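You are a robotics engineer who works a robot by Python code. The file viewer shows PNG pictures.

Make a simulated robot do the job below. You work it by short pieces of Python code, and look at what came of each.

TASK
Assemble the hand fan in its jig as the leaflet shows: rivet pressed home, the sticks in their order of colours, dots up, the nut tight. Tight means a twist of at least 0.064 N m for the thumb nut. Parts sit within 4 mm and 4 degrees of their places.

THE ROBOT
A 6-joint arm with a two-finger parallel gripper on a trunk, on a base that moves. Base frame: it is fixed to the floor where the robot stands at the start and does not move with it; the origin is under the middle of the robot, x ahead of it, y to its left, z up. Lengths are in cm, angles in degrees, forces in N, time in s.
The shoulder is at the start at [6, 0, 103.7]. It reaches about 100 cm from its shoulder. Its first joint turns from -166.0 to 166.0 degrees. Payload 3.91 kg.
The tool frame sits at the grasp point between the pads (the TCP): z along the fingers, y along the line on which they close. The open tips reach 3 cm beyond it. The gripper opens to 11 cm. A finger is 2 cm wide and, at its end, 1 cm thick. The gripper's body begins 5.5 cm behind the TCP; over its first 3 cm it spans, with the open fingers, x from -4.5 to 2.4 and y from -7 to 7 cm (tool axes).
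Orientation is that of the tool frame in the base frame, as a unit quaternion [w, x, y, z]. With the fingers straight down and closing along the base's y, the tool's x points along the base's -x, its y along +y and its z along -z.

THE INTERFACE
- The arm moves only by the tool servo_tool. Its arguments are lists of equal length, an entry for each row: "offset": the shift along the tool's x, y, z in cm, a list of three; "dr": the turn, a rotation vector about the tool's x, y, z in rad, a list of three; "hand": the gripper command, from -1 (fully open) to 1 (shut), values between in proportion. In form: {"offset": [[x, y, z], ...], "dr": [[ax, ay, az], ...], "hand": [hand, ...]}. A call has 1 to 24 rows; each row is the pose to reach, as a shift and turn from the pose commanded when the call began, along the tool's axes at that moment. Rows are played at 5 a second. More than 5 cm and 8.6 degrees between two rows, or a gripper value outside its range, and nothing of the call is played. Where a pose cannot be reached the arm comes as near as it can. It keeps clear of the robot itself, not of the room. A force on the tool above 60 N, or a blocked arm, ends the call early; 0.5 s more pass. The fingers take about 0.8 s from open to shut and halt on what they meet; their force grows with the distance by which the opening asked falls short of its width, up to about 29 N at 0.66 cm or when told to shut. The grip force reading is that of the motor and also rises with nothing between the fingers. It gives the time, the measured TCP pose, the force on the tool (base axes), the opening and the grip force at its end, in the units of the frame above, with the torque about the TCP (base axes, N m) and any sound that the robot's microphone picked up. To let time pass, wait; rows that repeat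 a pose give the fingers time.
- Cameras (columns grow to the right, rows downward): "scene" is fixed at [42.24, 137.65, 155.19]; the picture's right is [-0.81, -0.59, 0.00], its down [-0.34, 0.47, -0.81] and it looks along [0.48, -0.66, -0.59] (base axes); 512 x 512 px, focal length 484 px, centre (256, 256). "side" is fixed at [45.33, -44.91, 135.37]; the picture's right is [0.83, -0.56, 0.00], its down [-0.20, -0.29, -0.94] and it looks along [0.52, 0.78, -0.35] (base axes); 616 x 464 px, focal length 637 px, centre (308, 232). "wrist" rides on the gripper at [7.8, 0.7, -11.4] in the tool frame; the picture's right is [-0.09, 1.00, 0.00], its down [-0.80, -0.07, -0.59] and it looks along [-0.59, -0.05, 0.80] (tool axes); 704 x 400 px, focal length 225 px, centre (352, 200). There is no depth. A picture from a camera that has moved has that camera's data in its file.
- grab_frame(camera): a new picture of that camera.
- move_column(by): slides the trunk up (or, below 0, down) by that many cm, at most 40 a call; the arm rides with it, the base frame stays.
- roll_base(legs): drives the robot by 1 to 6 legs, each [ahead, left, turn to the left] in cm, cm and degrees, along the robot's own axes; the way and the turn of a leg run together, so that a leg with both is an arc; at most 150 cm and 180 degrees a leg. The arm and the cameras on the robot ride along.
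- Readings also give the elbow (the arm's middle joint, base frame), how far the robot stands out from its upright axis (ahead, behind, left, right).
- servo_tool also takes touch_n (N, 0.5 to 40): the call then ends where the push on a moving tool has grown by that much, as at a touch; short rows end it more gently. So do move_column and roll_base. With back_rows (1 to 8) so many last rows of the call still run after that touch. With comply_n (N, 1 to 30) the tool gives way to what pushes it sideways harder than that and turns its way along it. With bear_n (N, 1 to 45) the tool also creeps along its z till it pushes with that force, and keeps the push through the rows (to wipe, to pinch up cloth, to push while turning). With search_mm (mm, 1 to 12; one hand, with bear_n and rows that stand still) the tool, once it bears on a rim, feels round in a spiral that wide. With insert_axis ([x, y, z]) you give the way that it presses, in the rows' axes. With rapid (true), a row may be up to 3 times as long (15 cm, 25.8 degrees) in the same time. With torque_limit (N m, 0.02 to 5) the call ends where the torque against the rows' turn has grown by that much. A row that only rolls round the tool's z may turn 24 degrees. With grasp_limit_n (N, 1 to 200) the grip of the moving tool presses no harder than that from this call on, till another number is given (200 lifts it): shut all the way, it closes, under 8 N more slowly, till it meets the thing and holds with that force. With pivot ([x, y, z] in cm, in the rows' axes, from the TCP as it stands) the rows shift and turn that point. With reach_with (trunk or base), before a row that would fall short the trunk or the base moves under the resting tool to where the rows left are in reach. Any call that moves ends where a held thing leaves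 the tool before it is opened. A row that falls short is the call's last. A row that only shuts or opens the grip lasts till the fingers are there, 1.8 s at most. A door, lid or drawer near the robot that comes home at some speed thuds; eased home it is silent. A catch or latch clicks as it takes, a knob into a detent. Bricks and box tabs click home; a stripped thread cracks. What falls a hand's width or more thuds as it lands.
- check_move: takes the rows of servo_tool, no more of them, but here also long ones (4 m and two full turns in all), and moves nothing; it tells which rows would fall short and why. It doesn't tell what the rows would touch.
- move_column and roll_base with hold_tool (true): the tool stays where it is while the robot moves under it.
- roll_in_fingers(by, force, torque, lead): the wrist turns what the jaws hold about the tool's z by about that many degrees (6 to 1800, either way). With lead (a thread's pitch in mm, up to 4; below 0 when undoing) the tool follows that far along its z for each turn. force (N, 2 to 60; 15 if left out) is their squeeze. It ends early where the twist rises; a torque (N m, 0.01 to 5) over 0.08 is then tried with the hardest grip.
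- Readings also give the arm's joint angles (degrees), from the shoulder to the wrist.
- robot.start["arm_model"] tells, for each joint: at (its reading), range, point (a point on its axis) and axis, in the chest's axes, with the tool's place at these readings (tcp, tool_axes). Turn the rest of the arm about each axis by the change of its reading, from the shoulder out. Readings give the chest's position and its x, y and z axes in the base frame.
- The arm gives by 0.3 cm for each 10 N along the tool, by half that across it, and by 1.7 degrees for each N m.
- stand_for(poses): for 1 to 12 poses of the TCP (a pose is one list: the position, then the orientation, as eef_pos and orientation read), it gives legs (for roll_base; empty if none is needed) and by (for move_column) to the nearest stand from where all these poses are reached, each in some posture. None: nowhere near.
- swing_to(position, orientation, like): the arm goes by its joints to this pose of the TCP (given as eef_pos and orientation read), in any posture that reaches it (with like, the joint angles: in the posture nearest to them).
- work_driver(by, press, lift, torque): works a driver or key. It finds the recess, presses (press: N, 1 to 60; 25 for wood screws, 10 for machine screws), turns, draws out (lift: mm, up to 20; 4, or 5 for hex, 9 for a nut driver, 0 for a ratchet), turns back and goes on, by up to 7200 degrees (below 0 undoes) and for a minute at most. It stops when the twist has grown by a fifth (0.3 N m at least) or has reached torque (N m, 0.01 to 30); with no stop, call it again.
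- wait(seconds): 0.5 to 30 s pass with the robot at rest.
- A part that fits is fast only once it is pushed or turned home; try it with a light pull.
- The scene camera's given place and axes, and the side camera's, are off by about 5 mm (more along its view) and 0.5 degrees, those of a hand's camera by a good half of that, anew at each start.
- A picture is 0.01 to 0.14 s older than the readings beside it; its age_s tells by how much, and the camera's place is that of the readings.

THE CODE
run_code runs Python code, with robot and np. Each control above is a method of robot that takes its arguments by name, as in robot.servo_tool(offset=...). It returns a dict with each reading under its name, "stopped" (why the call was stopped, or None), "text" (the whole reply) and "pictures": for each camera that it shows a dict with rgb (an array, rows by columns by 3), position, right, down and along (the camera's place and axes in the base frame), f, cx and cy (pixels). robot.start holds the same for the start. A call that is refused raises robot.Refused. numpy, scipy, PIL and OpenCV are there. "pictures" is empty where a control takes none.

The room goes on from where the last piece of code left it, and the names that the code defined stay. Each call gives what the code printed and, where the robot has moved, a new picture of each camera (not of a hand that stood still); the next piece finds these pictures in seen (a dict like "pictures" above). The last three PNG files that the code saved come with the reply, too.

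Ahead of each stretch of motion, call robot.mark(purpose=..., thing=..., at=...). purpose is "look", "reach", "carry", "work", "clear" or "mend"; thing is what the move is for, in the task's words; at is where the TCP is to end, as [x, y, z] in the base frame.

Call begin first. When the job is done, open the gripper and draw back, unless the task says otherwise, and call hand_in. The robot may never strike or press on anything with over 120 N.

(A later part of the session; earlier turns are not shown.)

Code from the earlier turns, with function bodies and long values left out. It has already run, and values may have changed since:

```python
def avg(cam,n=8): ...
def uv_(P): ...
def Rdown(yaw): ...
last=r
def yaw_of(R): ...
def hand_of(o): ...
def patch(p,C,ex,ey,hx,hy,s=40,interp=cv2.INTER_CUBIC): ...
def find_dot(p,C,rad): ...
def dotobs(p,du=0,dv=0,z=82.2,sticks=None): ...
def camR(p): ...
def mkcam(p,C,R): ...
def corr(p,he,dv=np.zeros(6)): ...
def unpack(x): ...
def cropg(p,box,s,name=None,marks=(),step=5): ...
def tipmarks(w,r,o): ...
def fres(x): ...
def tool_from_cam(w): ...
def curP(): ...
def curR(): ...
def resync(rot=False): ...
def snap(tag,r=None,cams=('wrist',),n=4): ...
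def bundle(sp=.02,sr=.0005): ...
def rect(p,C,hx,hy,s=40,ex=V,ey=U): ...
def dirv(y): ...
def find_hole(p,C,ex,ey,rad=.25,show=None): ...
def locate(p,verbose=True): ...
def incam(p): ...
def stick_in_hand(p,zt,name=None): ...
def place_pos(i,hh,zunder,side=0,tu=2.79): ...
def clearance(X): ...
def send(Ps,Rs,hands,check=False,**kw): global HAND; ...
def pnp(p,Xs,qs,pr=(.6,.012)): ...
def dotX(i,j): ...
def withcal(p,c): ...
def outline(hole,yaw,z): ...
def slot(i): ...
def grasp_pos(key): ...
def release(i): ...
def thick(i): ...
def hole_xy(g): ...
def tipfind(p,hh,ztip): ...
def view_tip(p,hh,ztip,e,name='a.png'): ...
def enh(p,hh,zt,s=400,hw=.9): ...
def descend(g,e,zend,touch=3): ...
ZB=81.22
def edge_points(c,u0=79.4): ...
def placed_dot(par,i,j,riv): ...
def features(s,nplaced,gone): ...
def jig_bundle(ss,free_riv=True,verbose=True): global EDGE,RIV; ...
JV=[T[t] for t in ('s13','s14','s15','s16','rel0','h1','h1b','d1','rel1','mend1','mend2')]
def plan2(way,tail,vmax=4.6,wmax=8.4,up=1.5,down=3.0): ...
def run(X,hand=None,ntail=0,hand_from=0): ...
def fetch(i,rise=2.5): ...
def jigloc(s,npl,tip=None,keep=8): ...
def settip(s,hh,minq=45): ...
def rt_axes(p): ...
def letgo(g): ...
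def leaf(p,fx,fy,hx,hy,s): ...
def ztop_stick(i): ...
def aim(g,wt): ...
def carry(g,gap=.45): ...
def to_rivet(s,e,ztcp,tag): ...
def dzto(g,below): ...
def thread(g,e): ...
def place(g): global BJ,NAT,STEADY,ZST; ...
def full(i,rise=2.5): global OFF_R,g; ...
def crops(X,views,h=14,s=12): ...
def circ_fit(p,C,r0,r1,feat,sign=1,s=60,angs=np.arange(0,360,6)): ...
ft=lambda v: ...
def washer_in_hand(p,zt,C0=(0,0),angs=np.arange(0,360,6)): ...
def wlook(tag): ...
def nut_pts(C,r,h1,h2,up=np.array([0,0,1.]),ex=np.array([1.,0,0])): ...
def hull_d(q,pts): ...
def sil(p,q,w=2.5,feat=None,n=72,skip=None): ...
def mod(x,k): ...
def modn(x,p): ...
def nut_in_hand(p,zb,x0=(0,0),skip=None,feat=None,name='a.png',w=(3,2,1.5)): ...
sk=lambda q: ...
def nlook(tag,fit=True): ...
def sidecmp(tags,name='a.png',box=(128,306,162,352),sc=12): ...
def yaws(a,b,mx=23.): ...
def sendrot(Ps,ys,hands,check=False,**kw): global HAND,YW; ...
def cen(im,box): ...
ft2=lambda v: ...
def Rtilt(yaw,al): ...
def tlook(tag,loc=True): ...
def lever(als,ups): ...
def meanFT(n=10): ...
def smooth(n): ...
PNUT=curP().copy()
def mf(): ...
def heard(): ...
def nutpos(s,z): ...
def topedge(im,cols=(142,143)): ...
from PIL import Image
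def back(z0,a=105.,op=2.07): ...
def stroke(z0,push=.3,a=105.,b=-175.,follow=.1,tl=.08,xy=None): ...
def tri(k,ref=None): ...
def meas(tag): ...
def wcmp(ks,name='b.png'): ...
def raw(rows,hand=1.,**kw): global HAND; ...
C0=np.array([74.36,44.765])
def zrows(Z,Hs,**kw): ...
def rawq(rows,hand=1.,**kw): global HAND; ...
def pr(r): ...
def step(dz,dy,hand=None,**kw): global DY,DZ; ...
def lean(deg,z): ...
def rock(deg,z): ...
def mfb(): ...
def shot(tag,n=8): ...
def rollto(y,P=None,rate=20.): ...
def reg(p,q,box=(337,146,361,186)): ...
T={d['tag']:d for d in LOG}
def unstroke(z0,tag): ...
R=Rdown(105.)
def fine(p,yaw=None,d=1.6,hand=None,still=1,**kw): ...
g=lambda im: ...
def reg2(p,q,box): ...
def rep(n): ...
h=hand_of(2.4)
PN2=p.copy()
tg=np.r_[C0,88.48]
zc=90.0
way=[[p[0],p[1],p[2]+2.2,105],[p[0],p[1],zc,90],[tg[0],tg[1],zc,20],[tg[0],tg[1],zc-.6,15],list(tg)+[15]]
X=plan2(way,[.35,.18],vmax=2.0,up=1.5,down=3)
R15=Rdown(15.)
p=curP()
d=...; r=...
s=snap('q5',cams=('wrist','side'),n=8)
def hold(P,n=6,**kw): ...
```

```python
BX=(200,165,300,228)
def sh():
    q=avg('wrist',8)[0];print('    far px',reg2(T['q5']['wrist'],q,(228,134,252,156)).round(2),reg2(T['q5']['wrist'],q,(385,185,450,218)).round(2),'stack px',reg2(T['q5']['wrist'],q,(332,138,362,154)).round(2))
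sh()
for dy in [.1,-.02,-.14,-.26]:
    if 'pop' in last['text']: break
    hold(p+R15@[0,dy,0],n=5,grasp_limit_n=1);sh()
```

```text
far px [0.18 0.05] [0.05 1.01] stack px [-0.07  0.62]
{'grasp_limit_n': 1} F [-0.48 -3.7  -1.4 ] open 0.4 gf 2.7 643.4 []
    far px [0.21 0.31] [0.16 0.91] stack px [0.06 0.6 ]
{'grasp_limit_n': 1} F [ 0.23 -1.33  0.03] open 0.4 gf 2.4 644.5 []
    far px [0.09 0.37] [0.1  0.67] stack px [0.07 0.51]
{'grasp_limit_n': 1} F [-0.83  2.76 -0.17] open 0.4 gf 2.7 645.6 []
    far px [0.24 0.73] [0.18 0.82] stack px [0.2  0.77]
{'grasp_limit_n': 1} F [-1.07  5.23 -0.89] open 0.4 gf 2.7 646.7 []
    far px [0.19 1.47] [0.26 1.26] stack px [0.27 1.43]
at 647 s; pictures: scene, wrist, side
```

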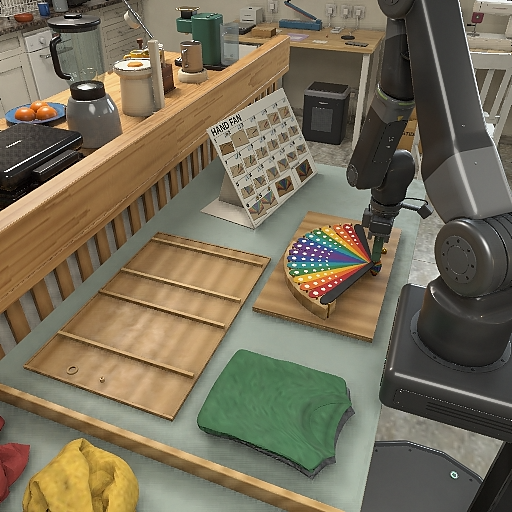

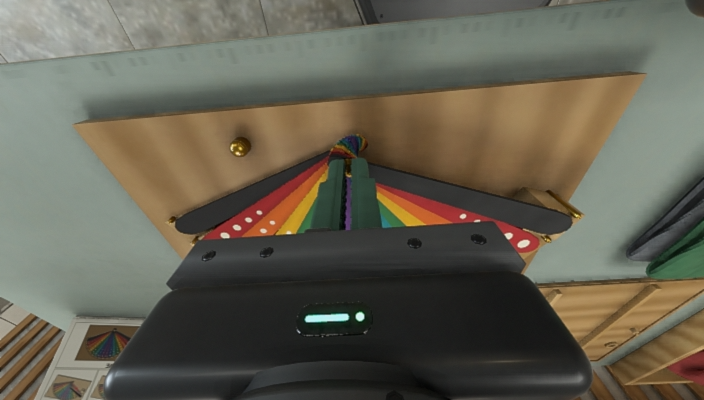

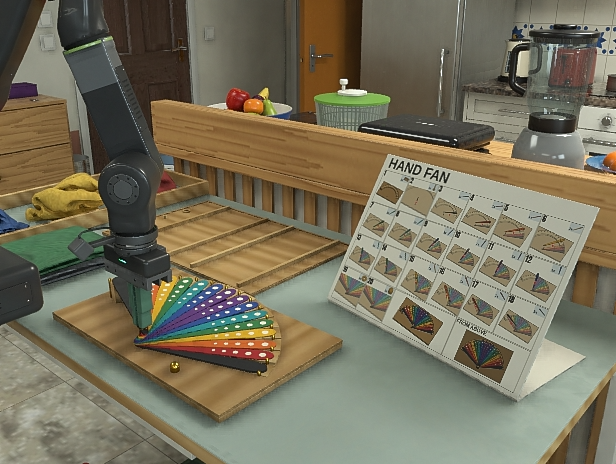

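```python
P=curP()
r=send([P]*3,[R15]*3,[hand_of(1.3)]*3);pr(r)
if not heard():
    t0=r['time_s']
    r=send([P]*4,[R15]*4,[1]*4,grasp_limit_n=1);pr(r);print(mf().round(2),r['time_s']-t0)
    for i in range(3):
        if heard(): break
        r=send([P]*3,[R15]*3,[1]*3);pr(r);print(mf().round(2))
```

```text
648.1 15.5 [74.25, 44.55, 88.77] [0.3, -0.1, 0.4] [0.0, -0.01, 0.02] 1.31 0.0 [] 
650.4 15.5 [74.3, 44.65, 88.58] [-1.9, 3.0, -0.2] [0.07, 0.02, -0.02] 0.37 3.3 [] 
[0.34 1.06 0.12] 2.2999999999999545
651.2 15.5 [74.31, 44.65, 88.59] [-1.4, 2.7, 0.6] [0.06, 0.05, -0.02] 0.41 3.1 [] 
[0.85 3.11 0.09]
651.9 15.5 [74.32, 44.65, 88.59] [-1.2, 3.2, 0.8] [0.06, 0.01, 0.03] 0.41 2.7 [] 
[ 0.49  2.38 -0.05]
652.6 15.5 [74.32, 44.65, 88.6] [-1.2, 1.9, 0.0] [0.06, 0.02, -0.01] 0.41 2.4 [] 
[0.66 2.71 0.17]
at 653 s; pictures: scene, wrist, side
```

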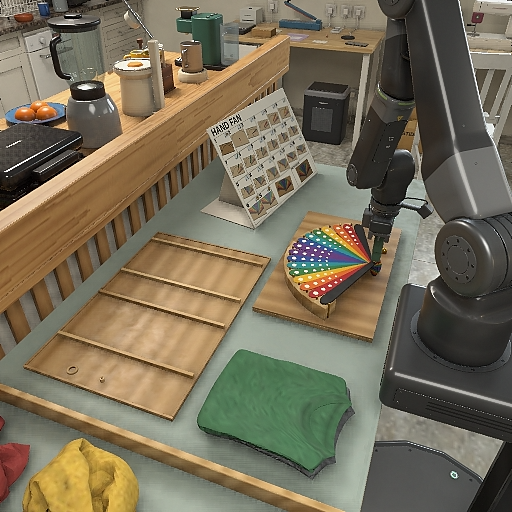

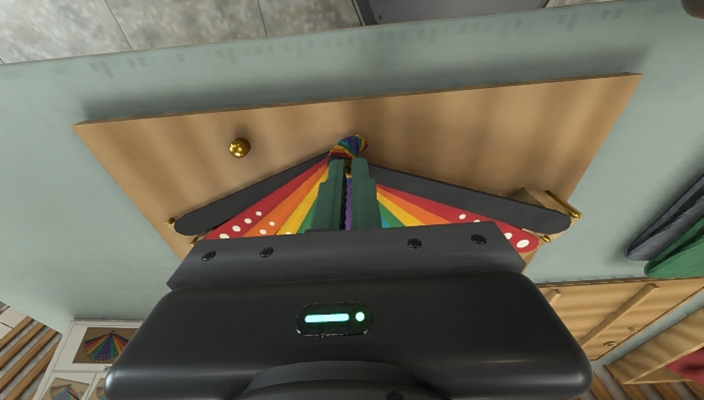

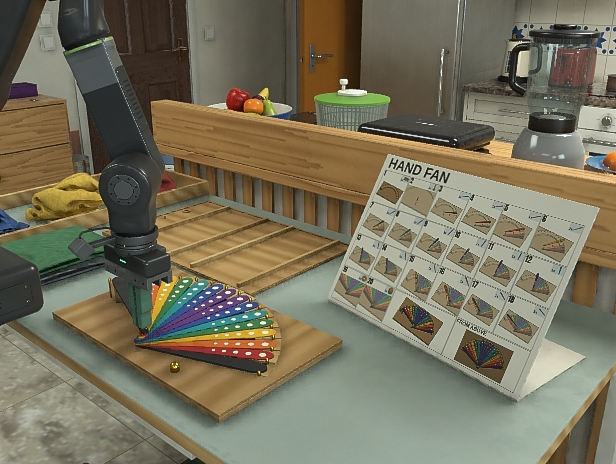

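```python
robot.mark(purpose='clear',thing='rivet',at=(curP()+[0,0,1.3]).tolist())
P=curP();h=hand_of(2.5)
r=send([P,P],[R15]*2,[h,h],grasp_limit_n=200);pr(r)
tg=np.r_[PN2[:2],84.65];robot.mark(purpose='reach',thing='thumb nut',at=tg.tolist())
way=[[P[0],P[1],89.9,15],[tg[0],tg[1],89.7,60],[tg[0],tg[1],86.6,70],list(tg)+[70]]
X=plan2(way,[.5,.2],vmax=2.0,up=1.5,down=3)
for x_ in X: print(uv_(x_[:3]-[0,0,3.25]).round(1),round(x_[3]),end=' ')
run(X);YW=70.;R70=Rdown(70.);print();pr(last)
s=snap('q6',cams=('wrist','side'),n=10);T['q6']=s;jigloc(s,16);JV.pop();zb=s['true'][0][2]-ZB
xn=nut_in_hand(s['wrist'],zb,(0,-.01),name='b.png')
```

```text
653.6 15.5 [74.18, 44.66, 88.61] [-0.2, -0.1, 0.1] [0.01, 0.03, -0.05] 2.51 0.1 [] 
[83.4 23.7 85.8] 15 [83.3 22.7 86.4] 20 [83.1 21.2 86.6] 28 [82.9 19.6 86.6] 36 [82.7 18.1 86.5] 44 [82.5 16.6 86.3] 51 [82.3 15.4 85.8] 59 [82.3 14.8 84.4] 66 [82.3 14.8 83. ] 69 [82.3 14.8 82.1] 70 [82.3 14.8 81.6] 70 [82.3 14.8 81.4] 70 
656.5 70.2 [75.58, 35.44, 84.68] [-0.4, 0.3, -0.1] [0.04, 0.01, 0.0] 2.51 0.1 [] 
   q6 read-cmd [-0.04 -0.16  0.03] cam-cmd [ 0.09 -0.06  0.08] rot read [0.35 0.1  0.21] rot cam [0.33 0.18 0.04]
   jig q6 n 0 15 9 true-cmd [ 0.09 -0.14 -0.2 ] rot [0.2  0.16 0.09] rivet in tool [-8.158  4.436 -1.221]
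   nut in hand [-0.021  0.054  0.668] zb 3.2289810307897113 res 1.03 72
at 656 s; pictures: scene, wrist, side, b.png
```

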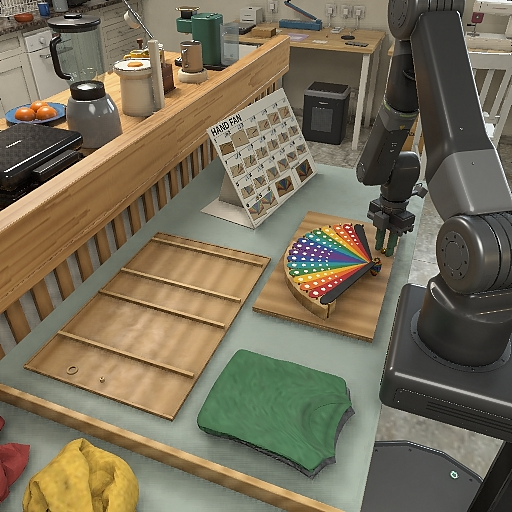

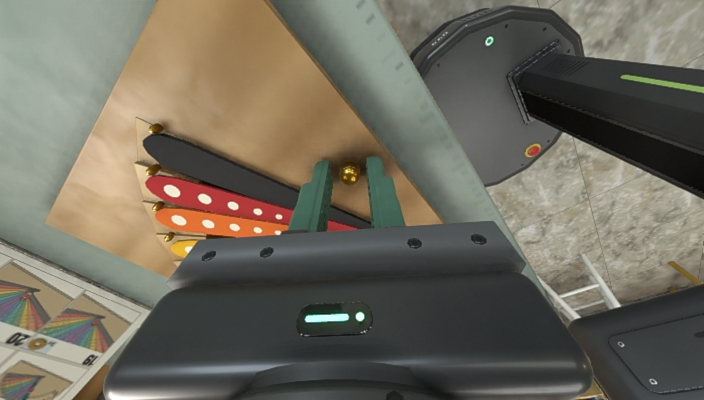

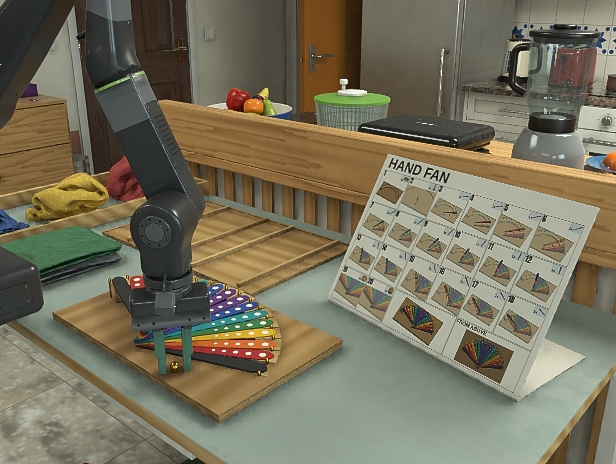

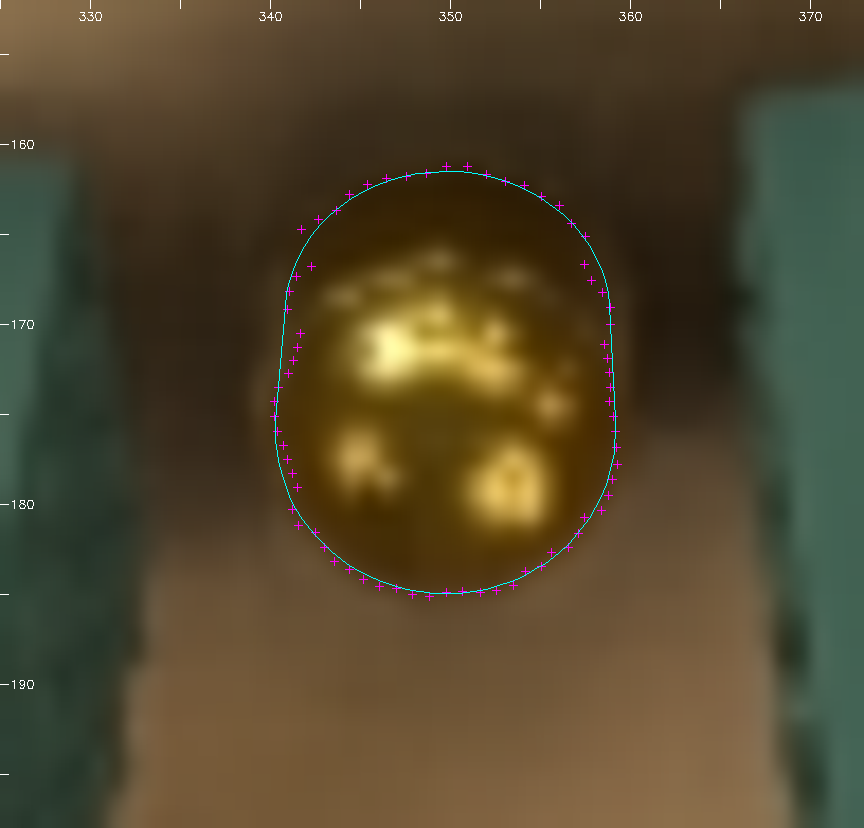

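```python
P=curP()+[0,0,.06]
r=send([P,P],[R70]*2,[hand_of(1.7),1],grasp_limit_n=7.5);pr(r)
s=snap('q7',cams=('wrist',),n=10);T['q7']=s
tg=np.r_[C0,89.4];robot.mark(purpose='carry',thing='thumb nut',at=(tg-[0,0,.6]).tolist())
way=[[P[0],P[1],90.2,70],[tg[0],tg[1],90.2,70],list(tg)+[70]]
X=plan2(way,[.3,.15],vmax=1.8,up=1.5,down=4)
for x_ in X: print(uv_(x_[:3]-[0,0,3.4]).round(1),end=' ')
run(X);print();pr(last)
zb=3.3;hn=np.array([-.04,0.])
s=nlook('q8');T['q8']=s
xn=nut_in_hand(s['wrist'],zb,(0,-.01),skip=lambda p:p[1]<176 or abs(p[0]-349)>7,name='b.png')
```

```text
658.0 70.2 [75.53, 35.5, 84.89] [-0.2, -0.2, 2.3] [0.03, -0.04, 0.01] 1.48 5.3 [] 
   q7 read-cmd [-0.09 -0.1   0.18] cam-cmd [ 0.03 -0.18 -0.02] rot read [ 0.13 -0.19  0.21] rot cam [0.13 0.02 0.02]
[82.3 14.8 81.8] [82.3 14.8 83.1] [82.3 15.  84.8] [82.4 16.  86.1] [82.6 17.6 86.7] [82.8 19.3 86.8] [83.  21.  86.8] [83.2 22.3 86.7] [83.3 23.3 86.6] [83.4 23.9 86.4] [83.4 24.  86.1] [83.4 24.  86. ] 
660.9 70.2 [74.26, 44.68, 89.59] [0.5, -0.5, -0.2] [-0.02, -0.01, 0.02] 1.48 5.2 [] 
   q8 read-cmd [-0.1  -0.09  0.19] cam-cmd [ 0.06 -0.01  0.09] rot read [ 0.13 -0.19  0.21] rot cam [ 0.16  0.07 -0.07]
   jig q8 n 0 23 37 true-cmd [ 0.07 -0.23  0.  ] rot [0.12 0.04 0.07] rivet in tool [-0.06   0.137  3.698]
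   e [-0.02   0.137] tip below nut base 0.40
   nut in hand [ 0.052 -0.038  0.703] zb 3.3 res 0.54 16
at 661 s; pictures: scene, wrist, side, a.png, b.png
```

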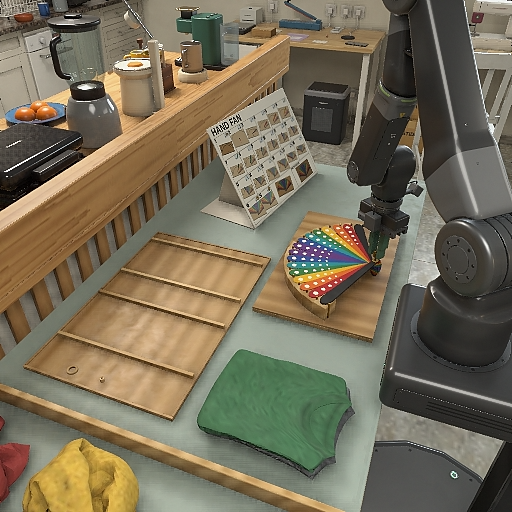

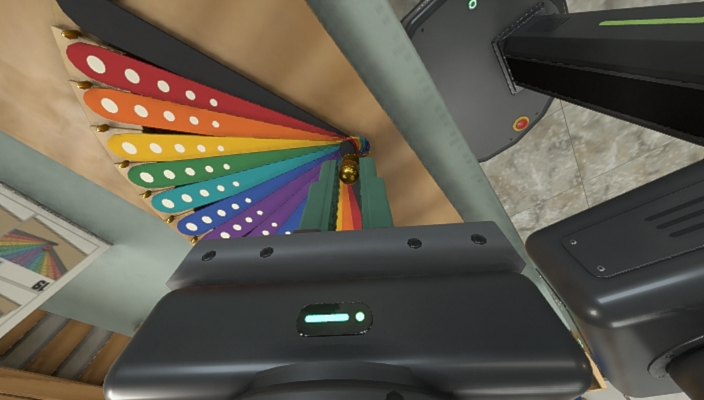

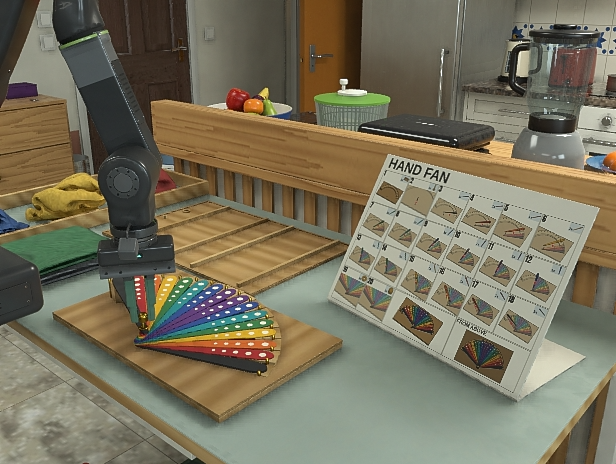

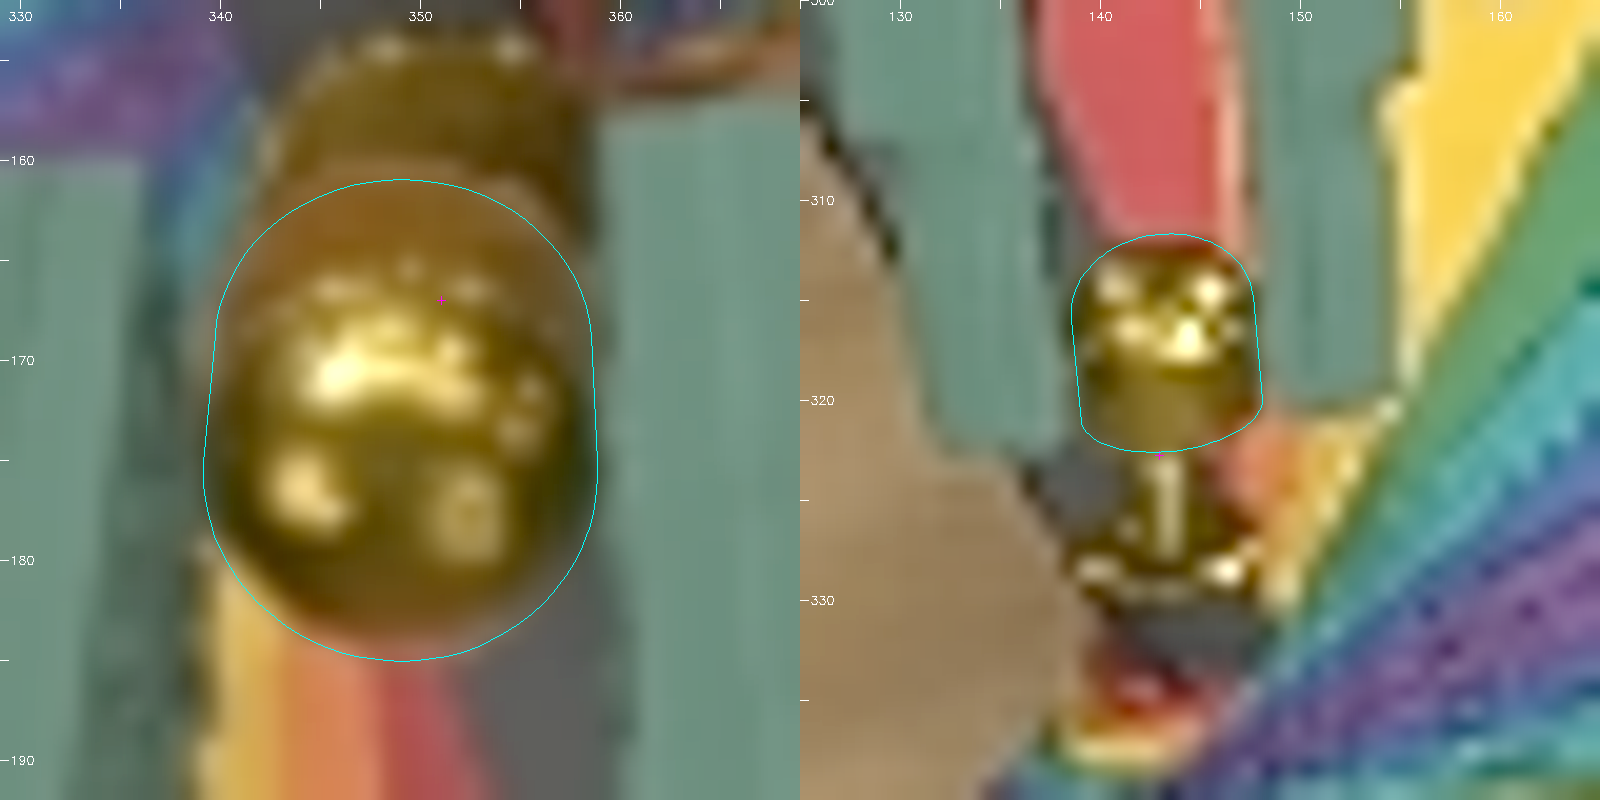

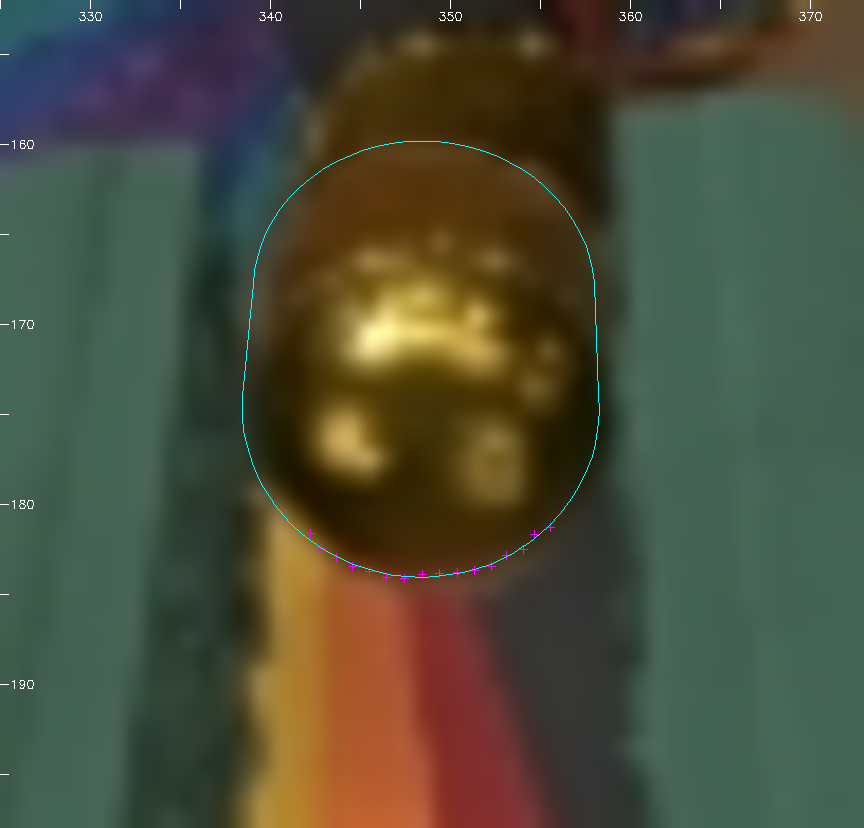

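```python
zb=3.33;hn=np.array([.03,-.01])
P=curP()+R70@[-.07,.12,0]
r=send([P-[0,0,.1],P-[0,0,.25],P-[0,0,.25]],[R70]*3,[1]*3,grasp_limit_n=1);pr(r)
s=nlook('q9');T['q9']=s
```

```text
661.8 70.2 [74.24, 44.77, 89.27] [-0.2, 0.3, 0.0] [0.03, -0.01, -0.01] 1.48 2.6 [] 
   q9 read-cmd [-0.03 -0.1   0.12] cam-cmd [ 0.11 -0.03  0.  ] rot read [ 0.38 -0.15  0.21] rot cam [ 0.2   0.04 -0.05]
   jig q9 n 0 23 37 true-cmd [ 0.03 -0.16 -0.07] rot [0.22 0.09 0.05] rivet in tool [ 0.066 -0.049  3.374]
   e [ 0.036 -0.039] tip below nut base 0.04
at 662 s; pictures: scene, wrist, side, a.png
```

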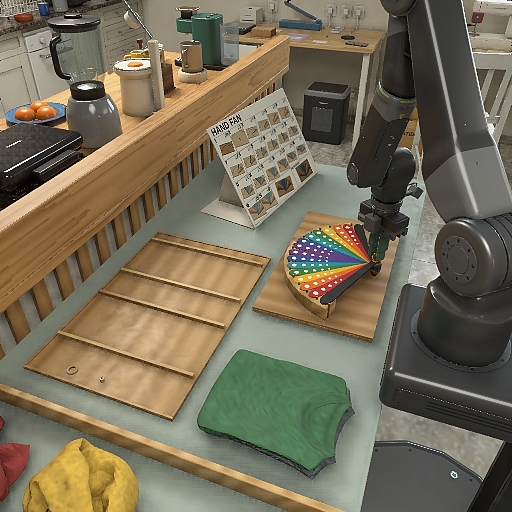

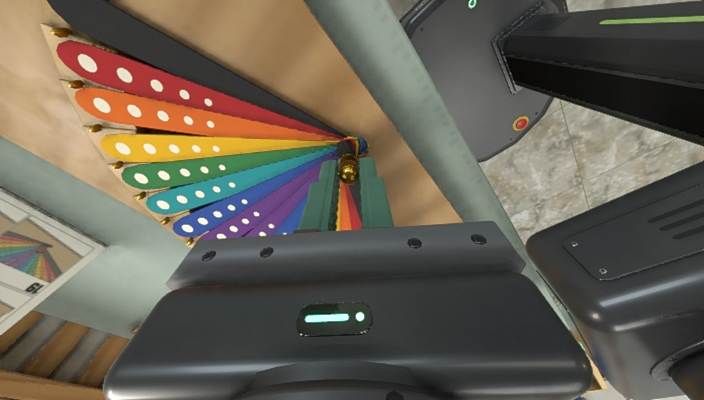

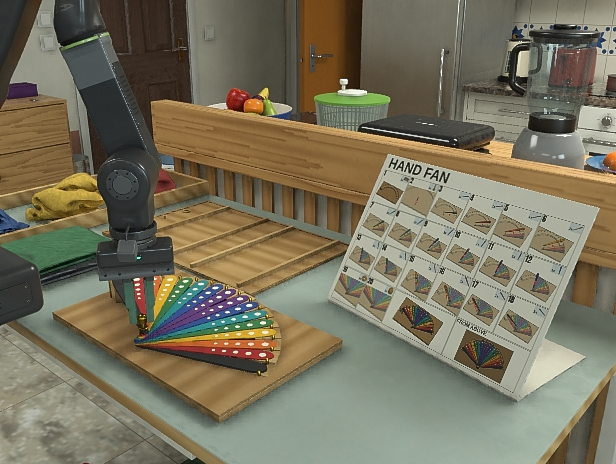

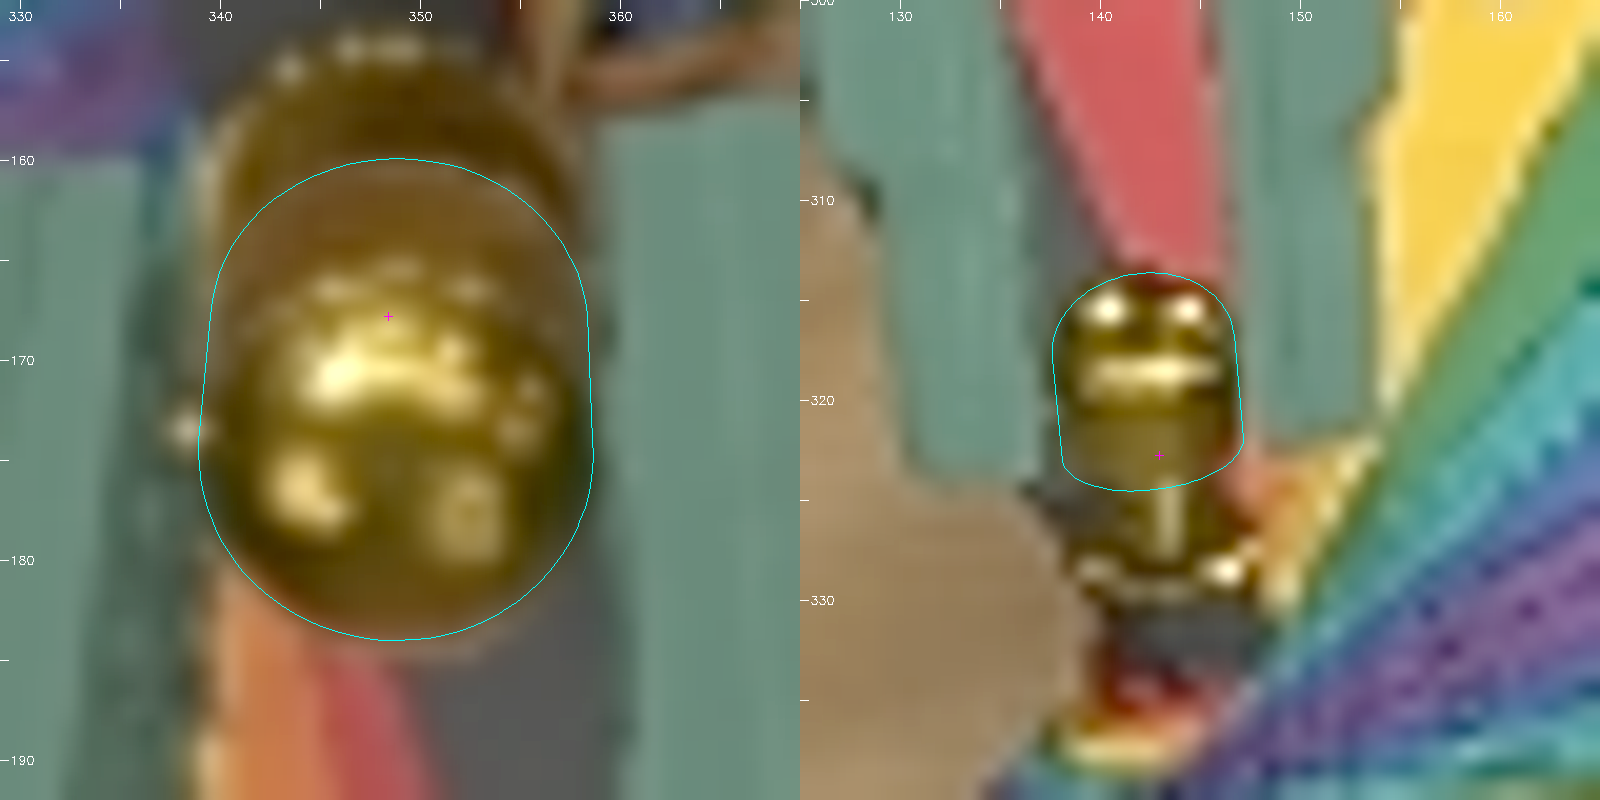

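```python
P=curP()+R70@[.03,-.06,0]
r=send([P-[0,0,d] for d in (.03,.12,.22,.32,.32,.32,.32)],[R70]*7,[1]*7);pr(r);print(mf().round(2))
s=nlook('q10');T['q10']=s
```

```text
663.3 70.2 [74.28, 44.63, 88.98] [-0.2, -0.6, 0.7] [-0.02, 0.0, 0.01] 1.48 2.8 ['heard: pop'] 
[ 0.04  0.09 -0.68]
   q10 read-cmd [-0.04 -0.19  0.15] cam-cmd [-0.02  0.04  0.  ] rot read [0.35 0.1  0.21] rot cam [ 0.24  0.13 -0.01]
   jig q10 n 0 23 35 true-cmd [ 0.06 -0.19 -0.04] rot [0.26 0.17 0.05] rivet in tool [0.022 0.037 3.088]
   e [-0.008  0.047] tip below nut base -0.24
at 663 s; pictures: scene, wrist, side, a.png
```

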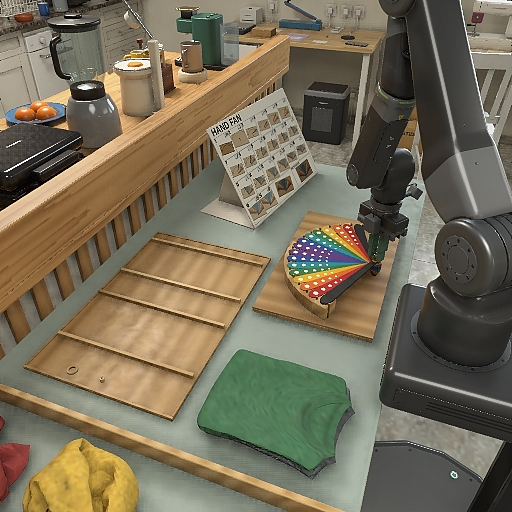

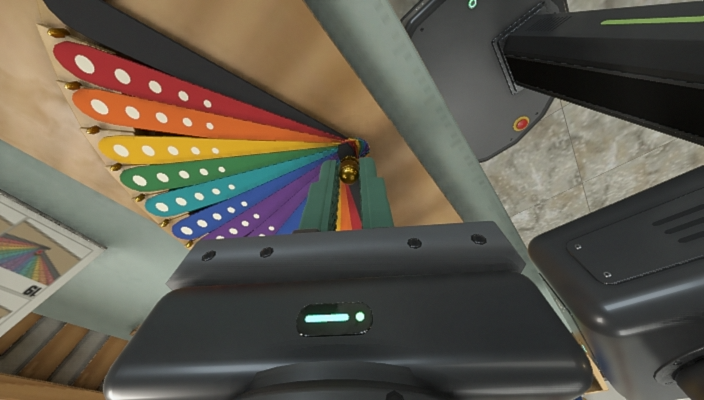

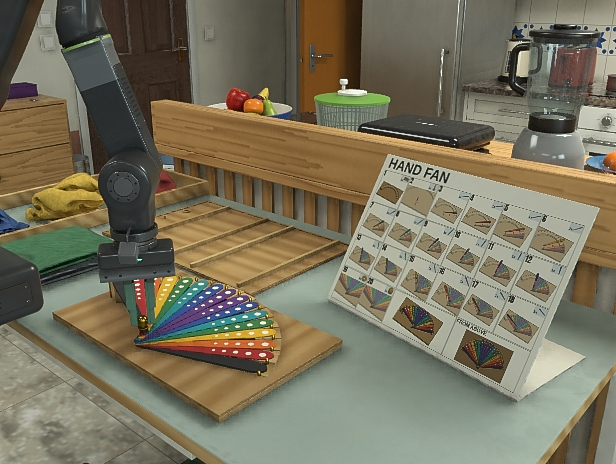

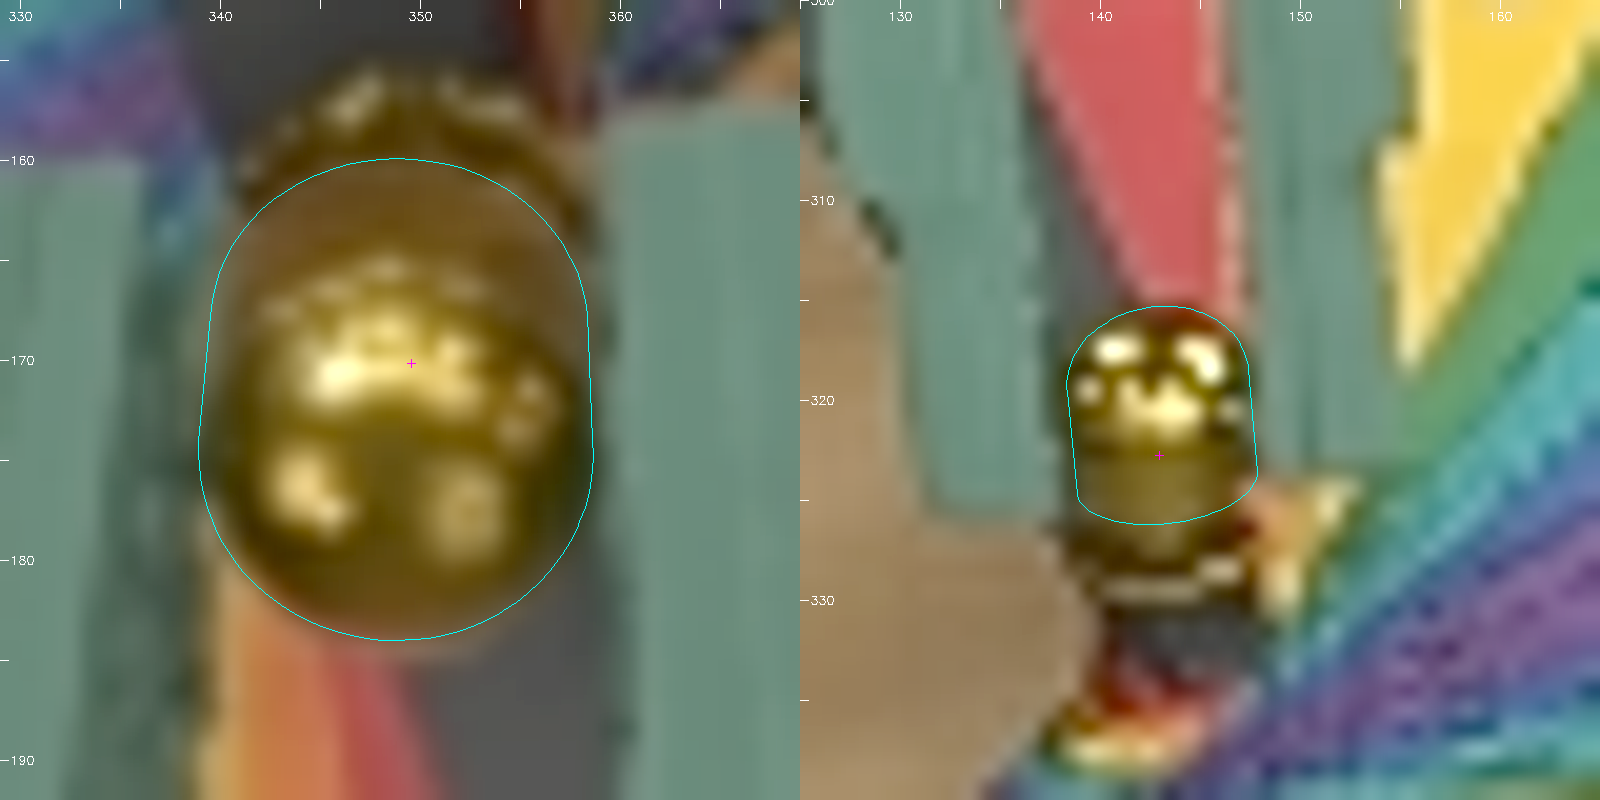

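```python
robot.mark(purpose='mend',thing='rivet',at=(curP()-[0,0,.05]).tolist())
P=curP()+R70@[0,.03,0];PB=P-[0,0,.24]
r=send([P,P-[0,0,.12],PB,PB,PB,PB],[R70]*6,[1]*6,grasp_limit_n=200);pr(r);print(mf().round(2))
while YW<128 and not heard():
    y=YW+10;r=sendrot([PB]*3,[y-5,y,y],[1]*3);pr(r)
```

```text
664.6 70.2 [74.24, 44.74, 89.12] [0.4, -0.2, 7.3] [0.03, -0.06, 0.03] 1.4 28.9 [] 
[-1.01 -0.35 -8.  ]
665.4 80.0 [74.22, 44.78, 89.12] [-0.5, 1.1, 7.2] [0.04, -0.02, 0.0] 1.4 28.8 [] 
666.2 90.2 [74.24, 44.76, 89.13] [-0.4, -0.2, 4.8] [0.02, 0.0, 0.01] 1.4 28.6 [] 
667.0 100.1 [74.24, 44.77, 89.13] [-0.6, 0.4, 4.2] [0.01, 0.03, -0.01] 1.4 28.9 [] 
667.7 110.0 [74.24, 44.76, 89.13] [0.0, 0.6, 5.9] [0.0, 0.04, -0.02] 1.4 28.4 [] 
668.4 120.4 [74.21, 44.73, 89.12] [1.3, 0.6, 7.2] [0.03, 0.03, -0.08] 1.4 28.6 [] 
669.1 130.0 [74.19, 44.75, 89.13] [-0.1, 0.4, 4.3] [0.02, 0.02, -0.02] 1.4 29.1 []
at 669 s; pictures: scene, wrist, side
```

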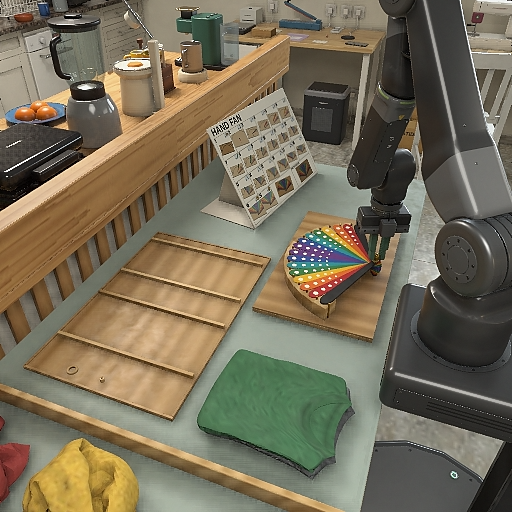

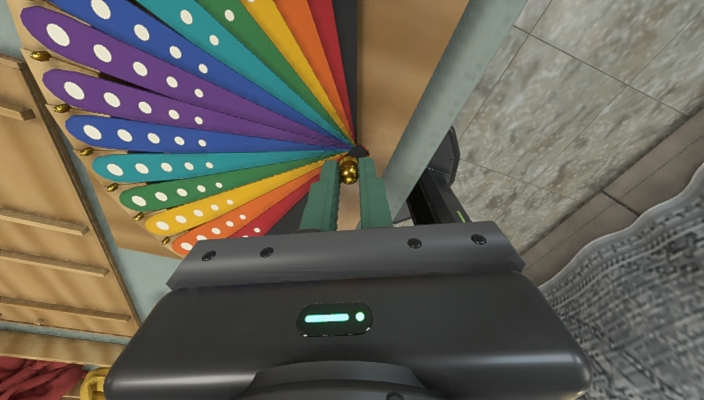

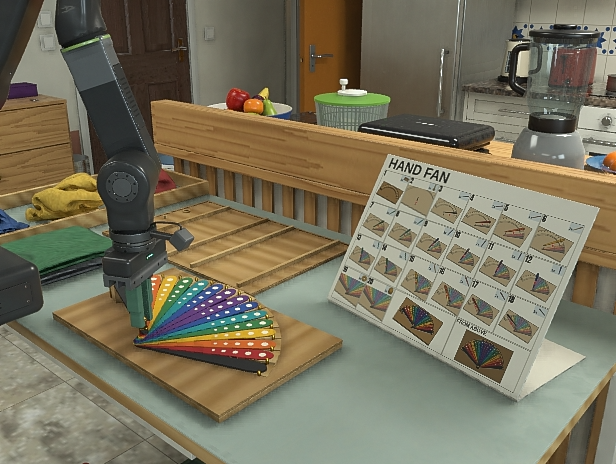

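```python
ys=yaws(130.,-20.,mx=20.)
r=sendrot([PB-[0,0,.05]]*len(ys),list(ys),[1]*len(ys));pr(r)
while YW<128 and not heard():
    y=YW+15;r=sendrot([PB-[0,0,.05]]*3,[y-7.5,y,y],[1]*3);pr(r)
```

```text
671.2 -19.7 [74.23, 44.75, 89.08] [-0.1, -1.2, 7.2] [0.01, -0.02, -0.01] 1.4 28.9 [] 
671.9 -4.7 [74.23, 44.74, 89.1] [-0.5, -0.1, 4.6] [0.0, -0.01, -0.05] 1.4 29.3 [] 
672.7 10.3 [74.24, 44.73, 89.1] [-0.3, -0.7, 4.2] [-0.02, 0.01, -0.03] 1.4 29.2 [] 
673.4 25.3 [74.25, 44.72, 89.09] [-0.1, 0.0, 6.9] [0.0, 0.01, -0.02] 1.4 29.2 [] 
674.2 40.2 [74.26, 44.72, 89.1] [-0.6, 0.2, 7.8] [0.03, 0.05, -0.01] 1.4 28.4 [] 
675.0 55.3 [74.2, 44.74, 88.98] [-0.6, 0.5, 5.9] [0.01, -0.01, 0.02] 1.4 29.0 [] 
675.8 70.2 [74.18, 44.69, 88.98] [-0.3, -0.1, 8.5] [-0.01, 0.01, -0.05] 1.4 29.3 [] 
676.6 85.1 [74.16, 44.75, 88.94] [0.3, -0.3, 7.2] [0.02, 0.01, -0.03] 1.4 28.7 [] 
677.3 100.4 [74.12, 44.78, 88.95] [0.3, -0.5, 4.1] [-0.06, -0.05, -0.03] 1.4 29.2 [] 
678.0 115.2 [74.12, 44.77, 88.94] [0.0, -0.1, 7.3] [0.01, -0.02, 0.0] 1.4 29.1 [] 
678.7 130.4 [74.17, 44.72, 88.95] [0.2, 0.1, 4.8] [0.01, 0.02, 0.03] 1.4 29.1 []
at 679 s; pictures: scene, wrist, side
```

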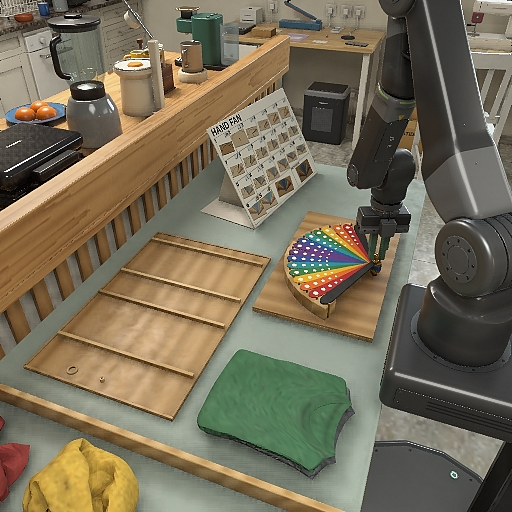

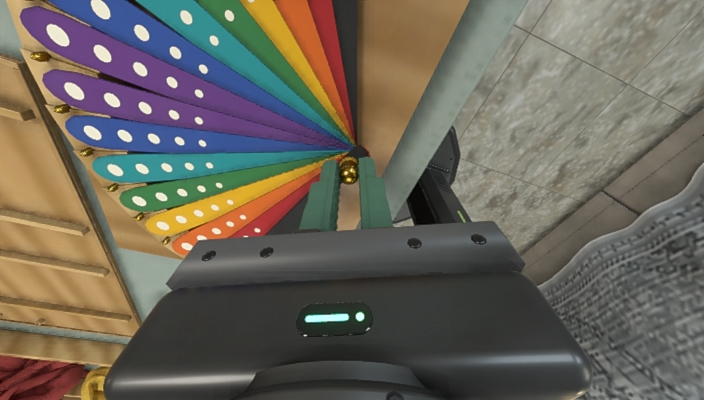

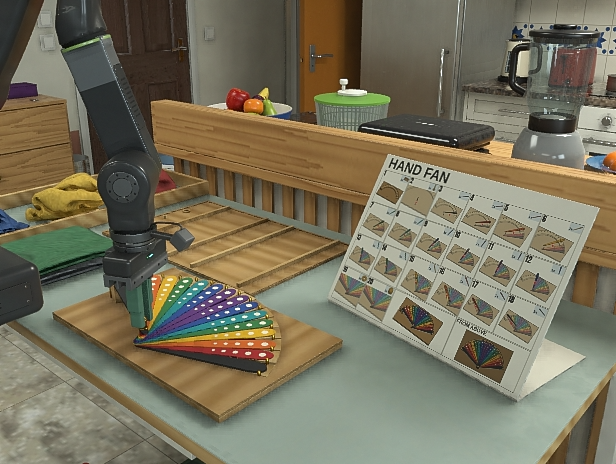

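```python
R130=Rdown(YW)
for dz in [.25,.42,.58,.7]:
    r=sendrot([PB+[0,0,dz]]*4,[YW]*4,[1]*4);pr(r);print('  ',mfb())
    if heard(): break
s=snap('q11',cams=('wrist','side'),n=10);T['q11']=s
wcmp(['un3','q10','q11'])
```

```text
679.5 130.5 [74.17, 44.72, 88.98] [-0.6, 0.1, 0.0] [0.02, -0.01, 0.0] 1.4 28.8 [] 
   [-0.07 -0.17 -0.85]
680.4 130.5 [74.34, 44.84, 89.27] [0.6, 0.4, -0.2] [0.02, -0.03, -0.01] 1.4 28.4 [] 
   [-0.09 -0.39 -0.99]
681.3 130.5 [74.24, 44.71, 89.32] [-0.2, -0.7, -0.9] [0.04, -0.01, -0.01] 1.4 29.1 [] 
   [-0.32 -0.3  -1.04]
682.2 130.4 [74.22, 44.83, 89.5] [0.5, 0.4, -1.0] [0.02, -0.02, 0.0] 1.4 29.0 [] 
   [-0.27  0.15 -0.76]
   q11 read-cmd [-0.07 -0.    0.21] cam-cmd [ 0.12 -0.02  0.06] rot read [0.41 0.06 0.35] rot cam [0.34 0.14 0.19]
at 682 s; pictures: scene, wrist, side, b.png
```

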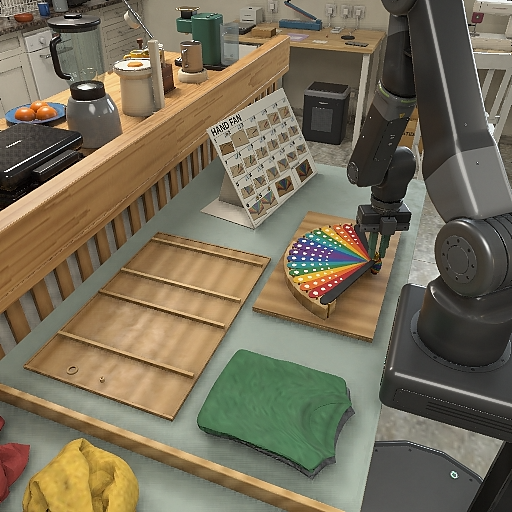

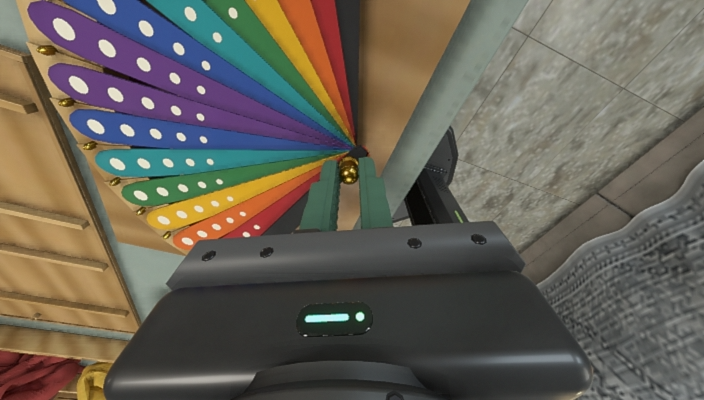

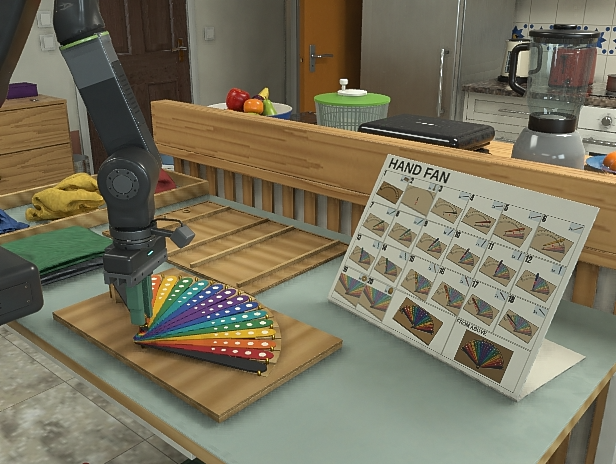

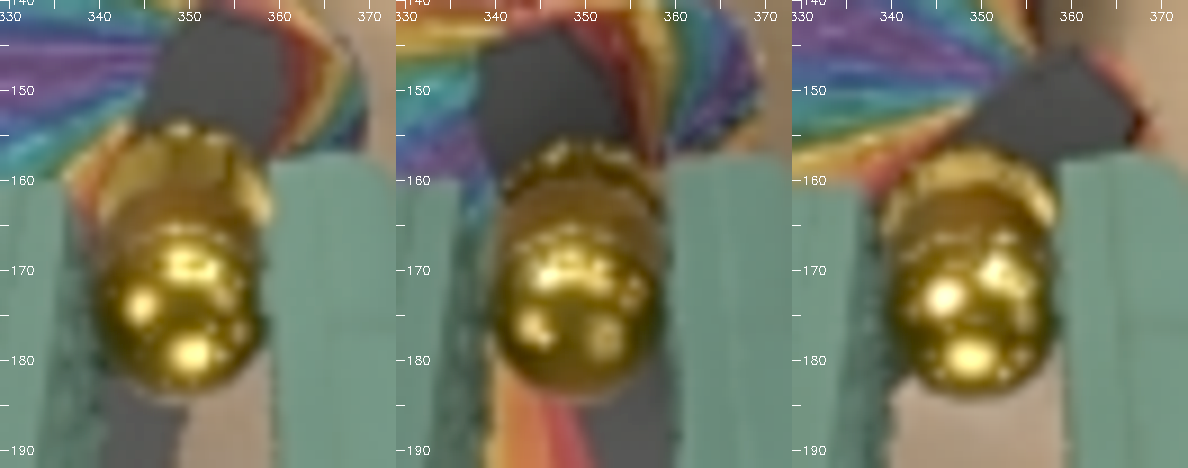

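```python
h=hand_of(2.07)
r=sendrot([PB+[0,0,z] for z in (.55,.42,.42,.42,.42)],[YW]*5,[1,1,1,h,h]);pr(r)
s=snap('q12',cams=('wrist','side'),n=10);T['q12']=s
if not heard():
    PG=np.r_[PB[:2],88.78]
    ys=yaws(YW,-110.);r=sendrot([PG]*(len(ys)+1),[YW]+list(ys),[h]*(len(ys)+1))
    r=sendrot([PG,PG-[0,0,.14],PG-[0,0,.26],PG-[0,0,.26]],[YW]*4,[1]*4);pr(r)
    while YW<128 and not heard() and last['force'][2]>1.5:
        y=YW+20;r=sendrot([PG-[0,0,.26]]*3,[y-10,y,y],[1]*3);pr(r)
```

```text
683.8 130.4 [74.1, 44.72, 89.09] [0.7, 0.0, 0.2] [0.01, -0.01, 0.01] 2.1 0.1 [] 
   q12 read-cmd [-0.19 -0.11  0.08] cam-cmd [ 0.04 -0.04  0.02] rot read [0.41 0.06 0.35] rot cam [0.32 0.16 0.21]
688.2 -109.7 [74.19, 44.72, 88.98] [0.1, -0.3, 7.4] [0.01, -0.02, -0.05] 1.37 29.0 [] 
689.0 -89.8 [74.18, 44.73, 88.99] [0.9, -0.4, 7.6] [-0.03, -0.03, 0.0] 1.37 28.7 ['heard: snap']
at 689 s; pictures: scene, wrist, side
```

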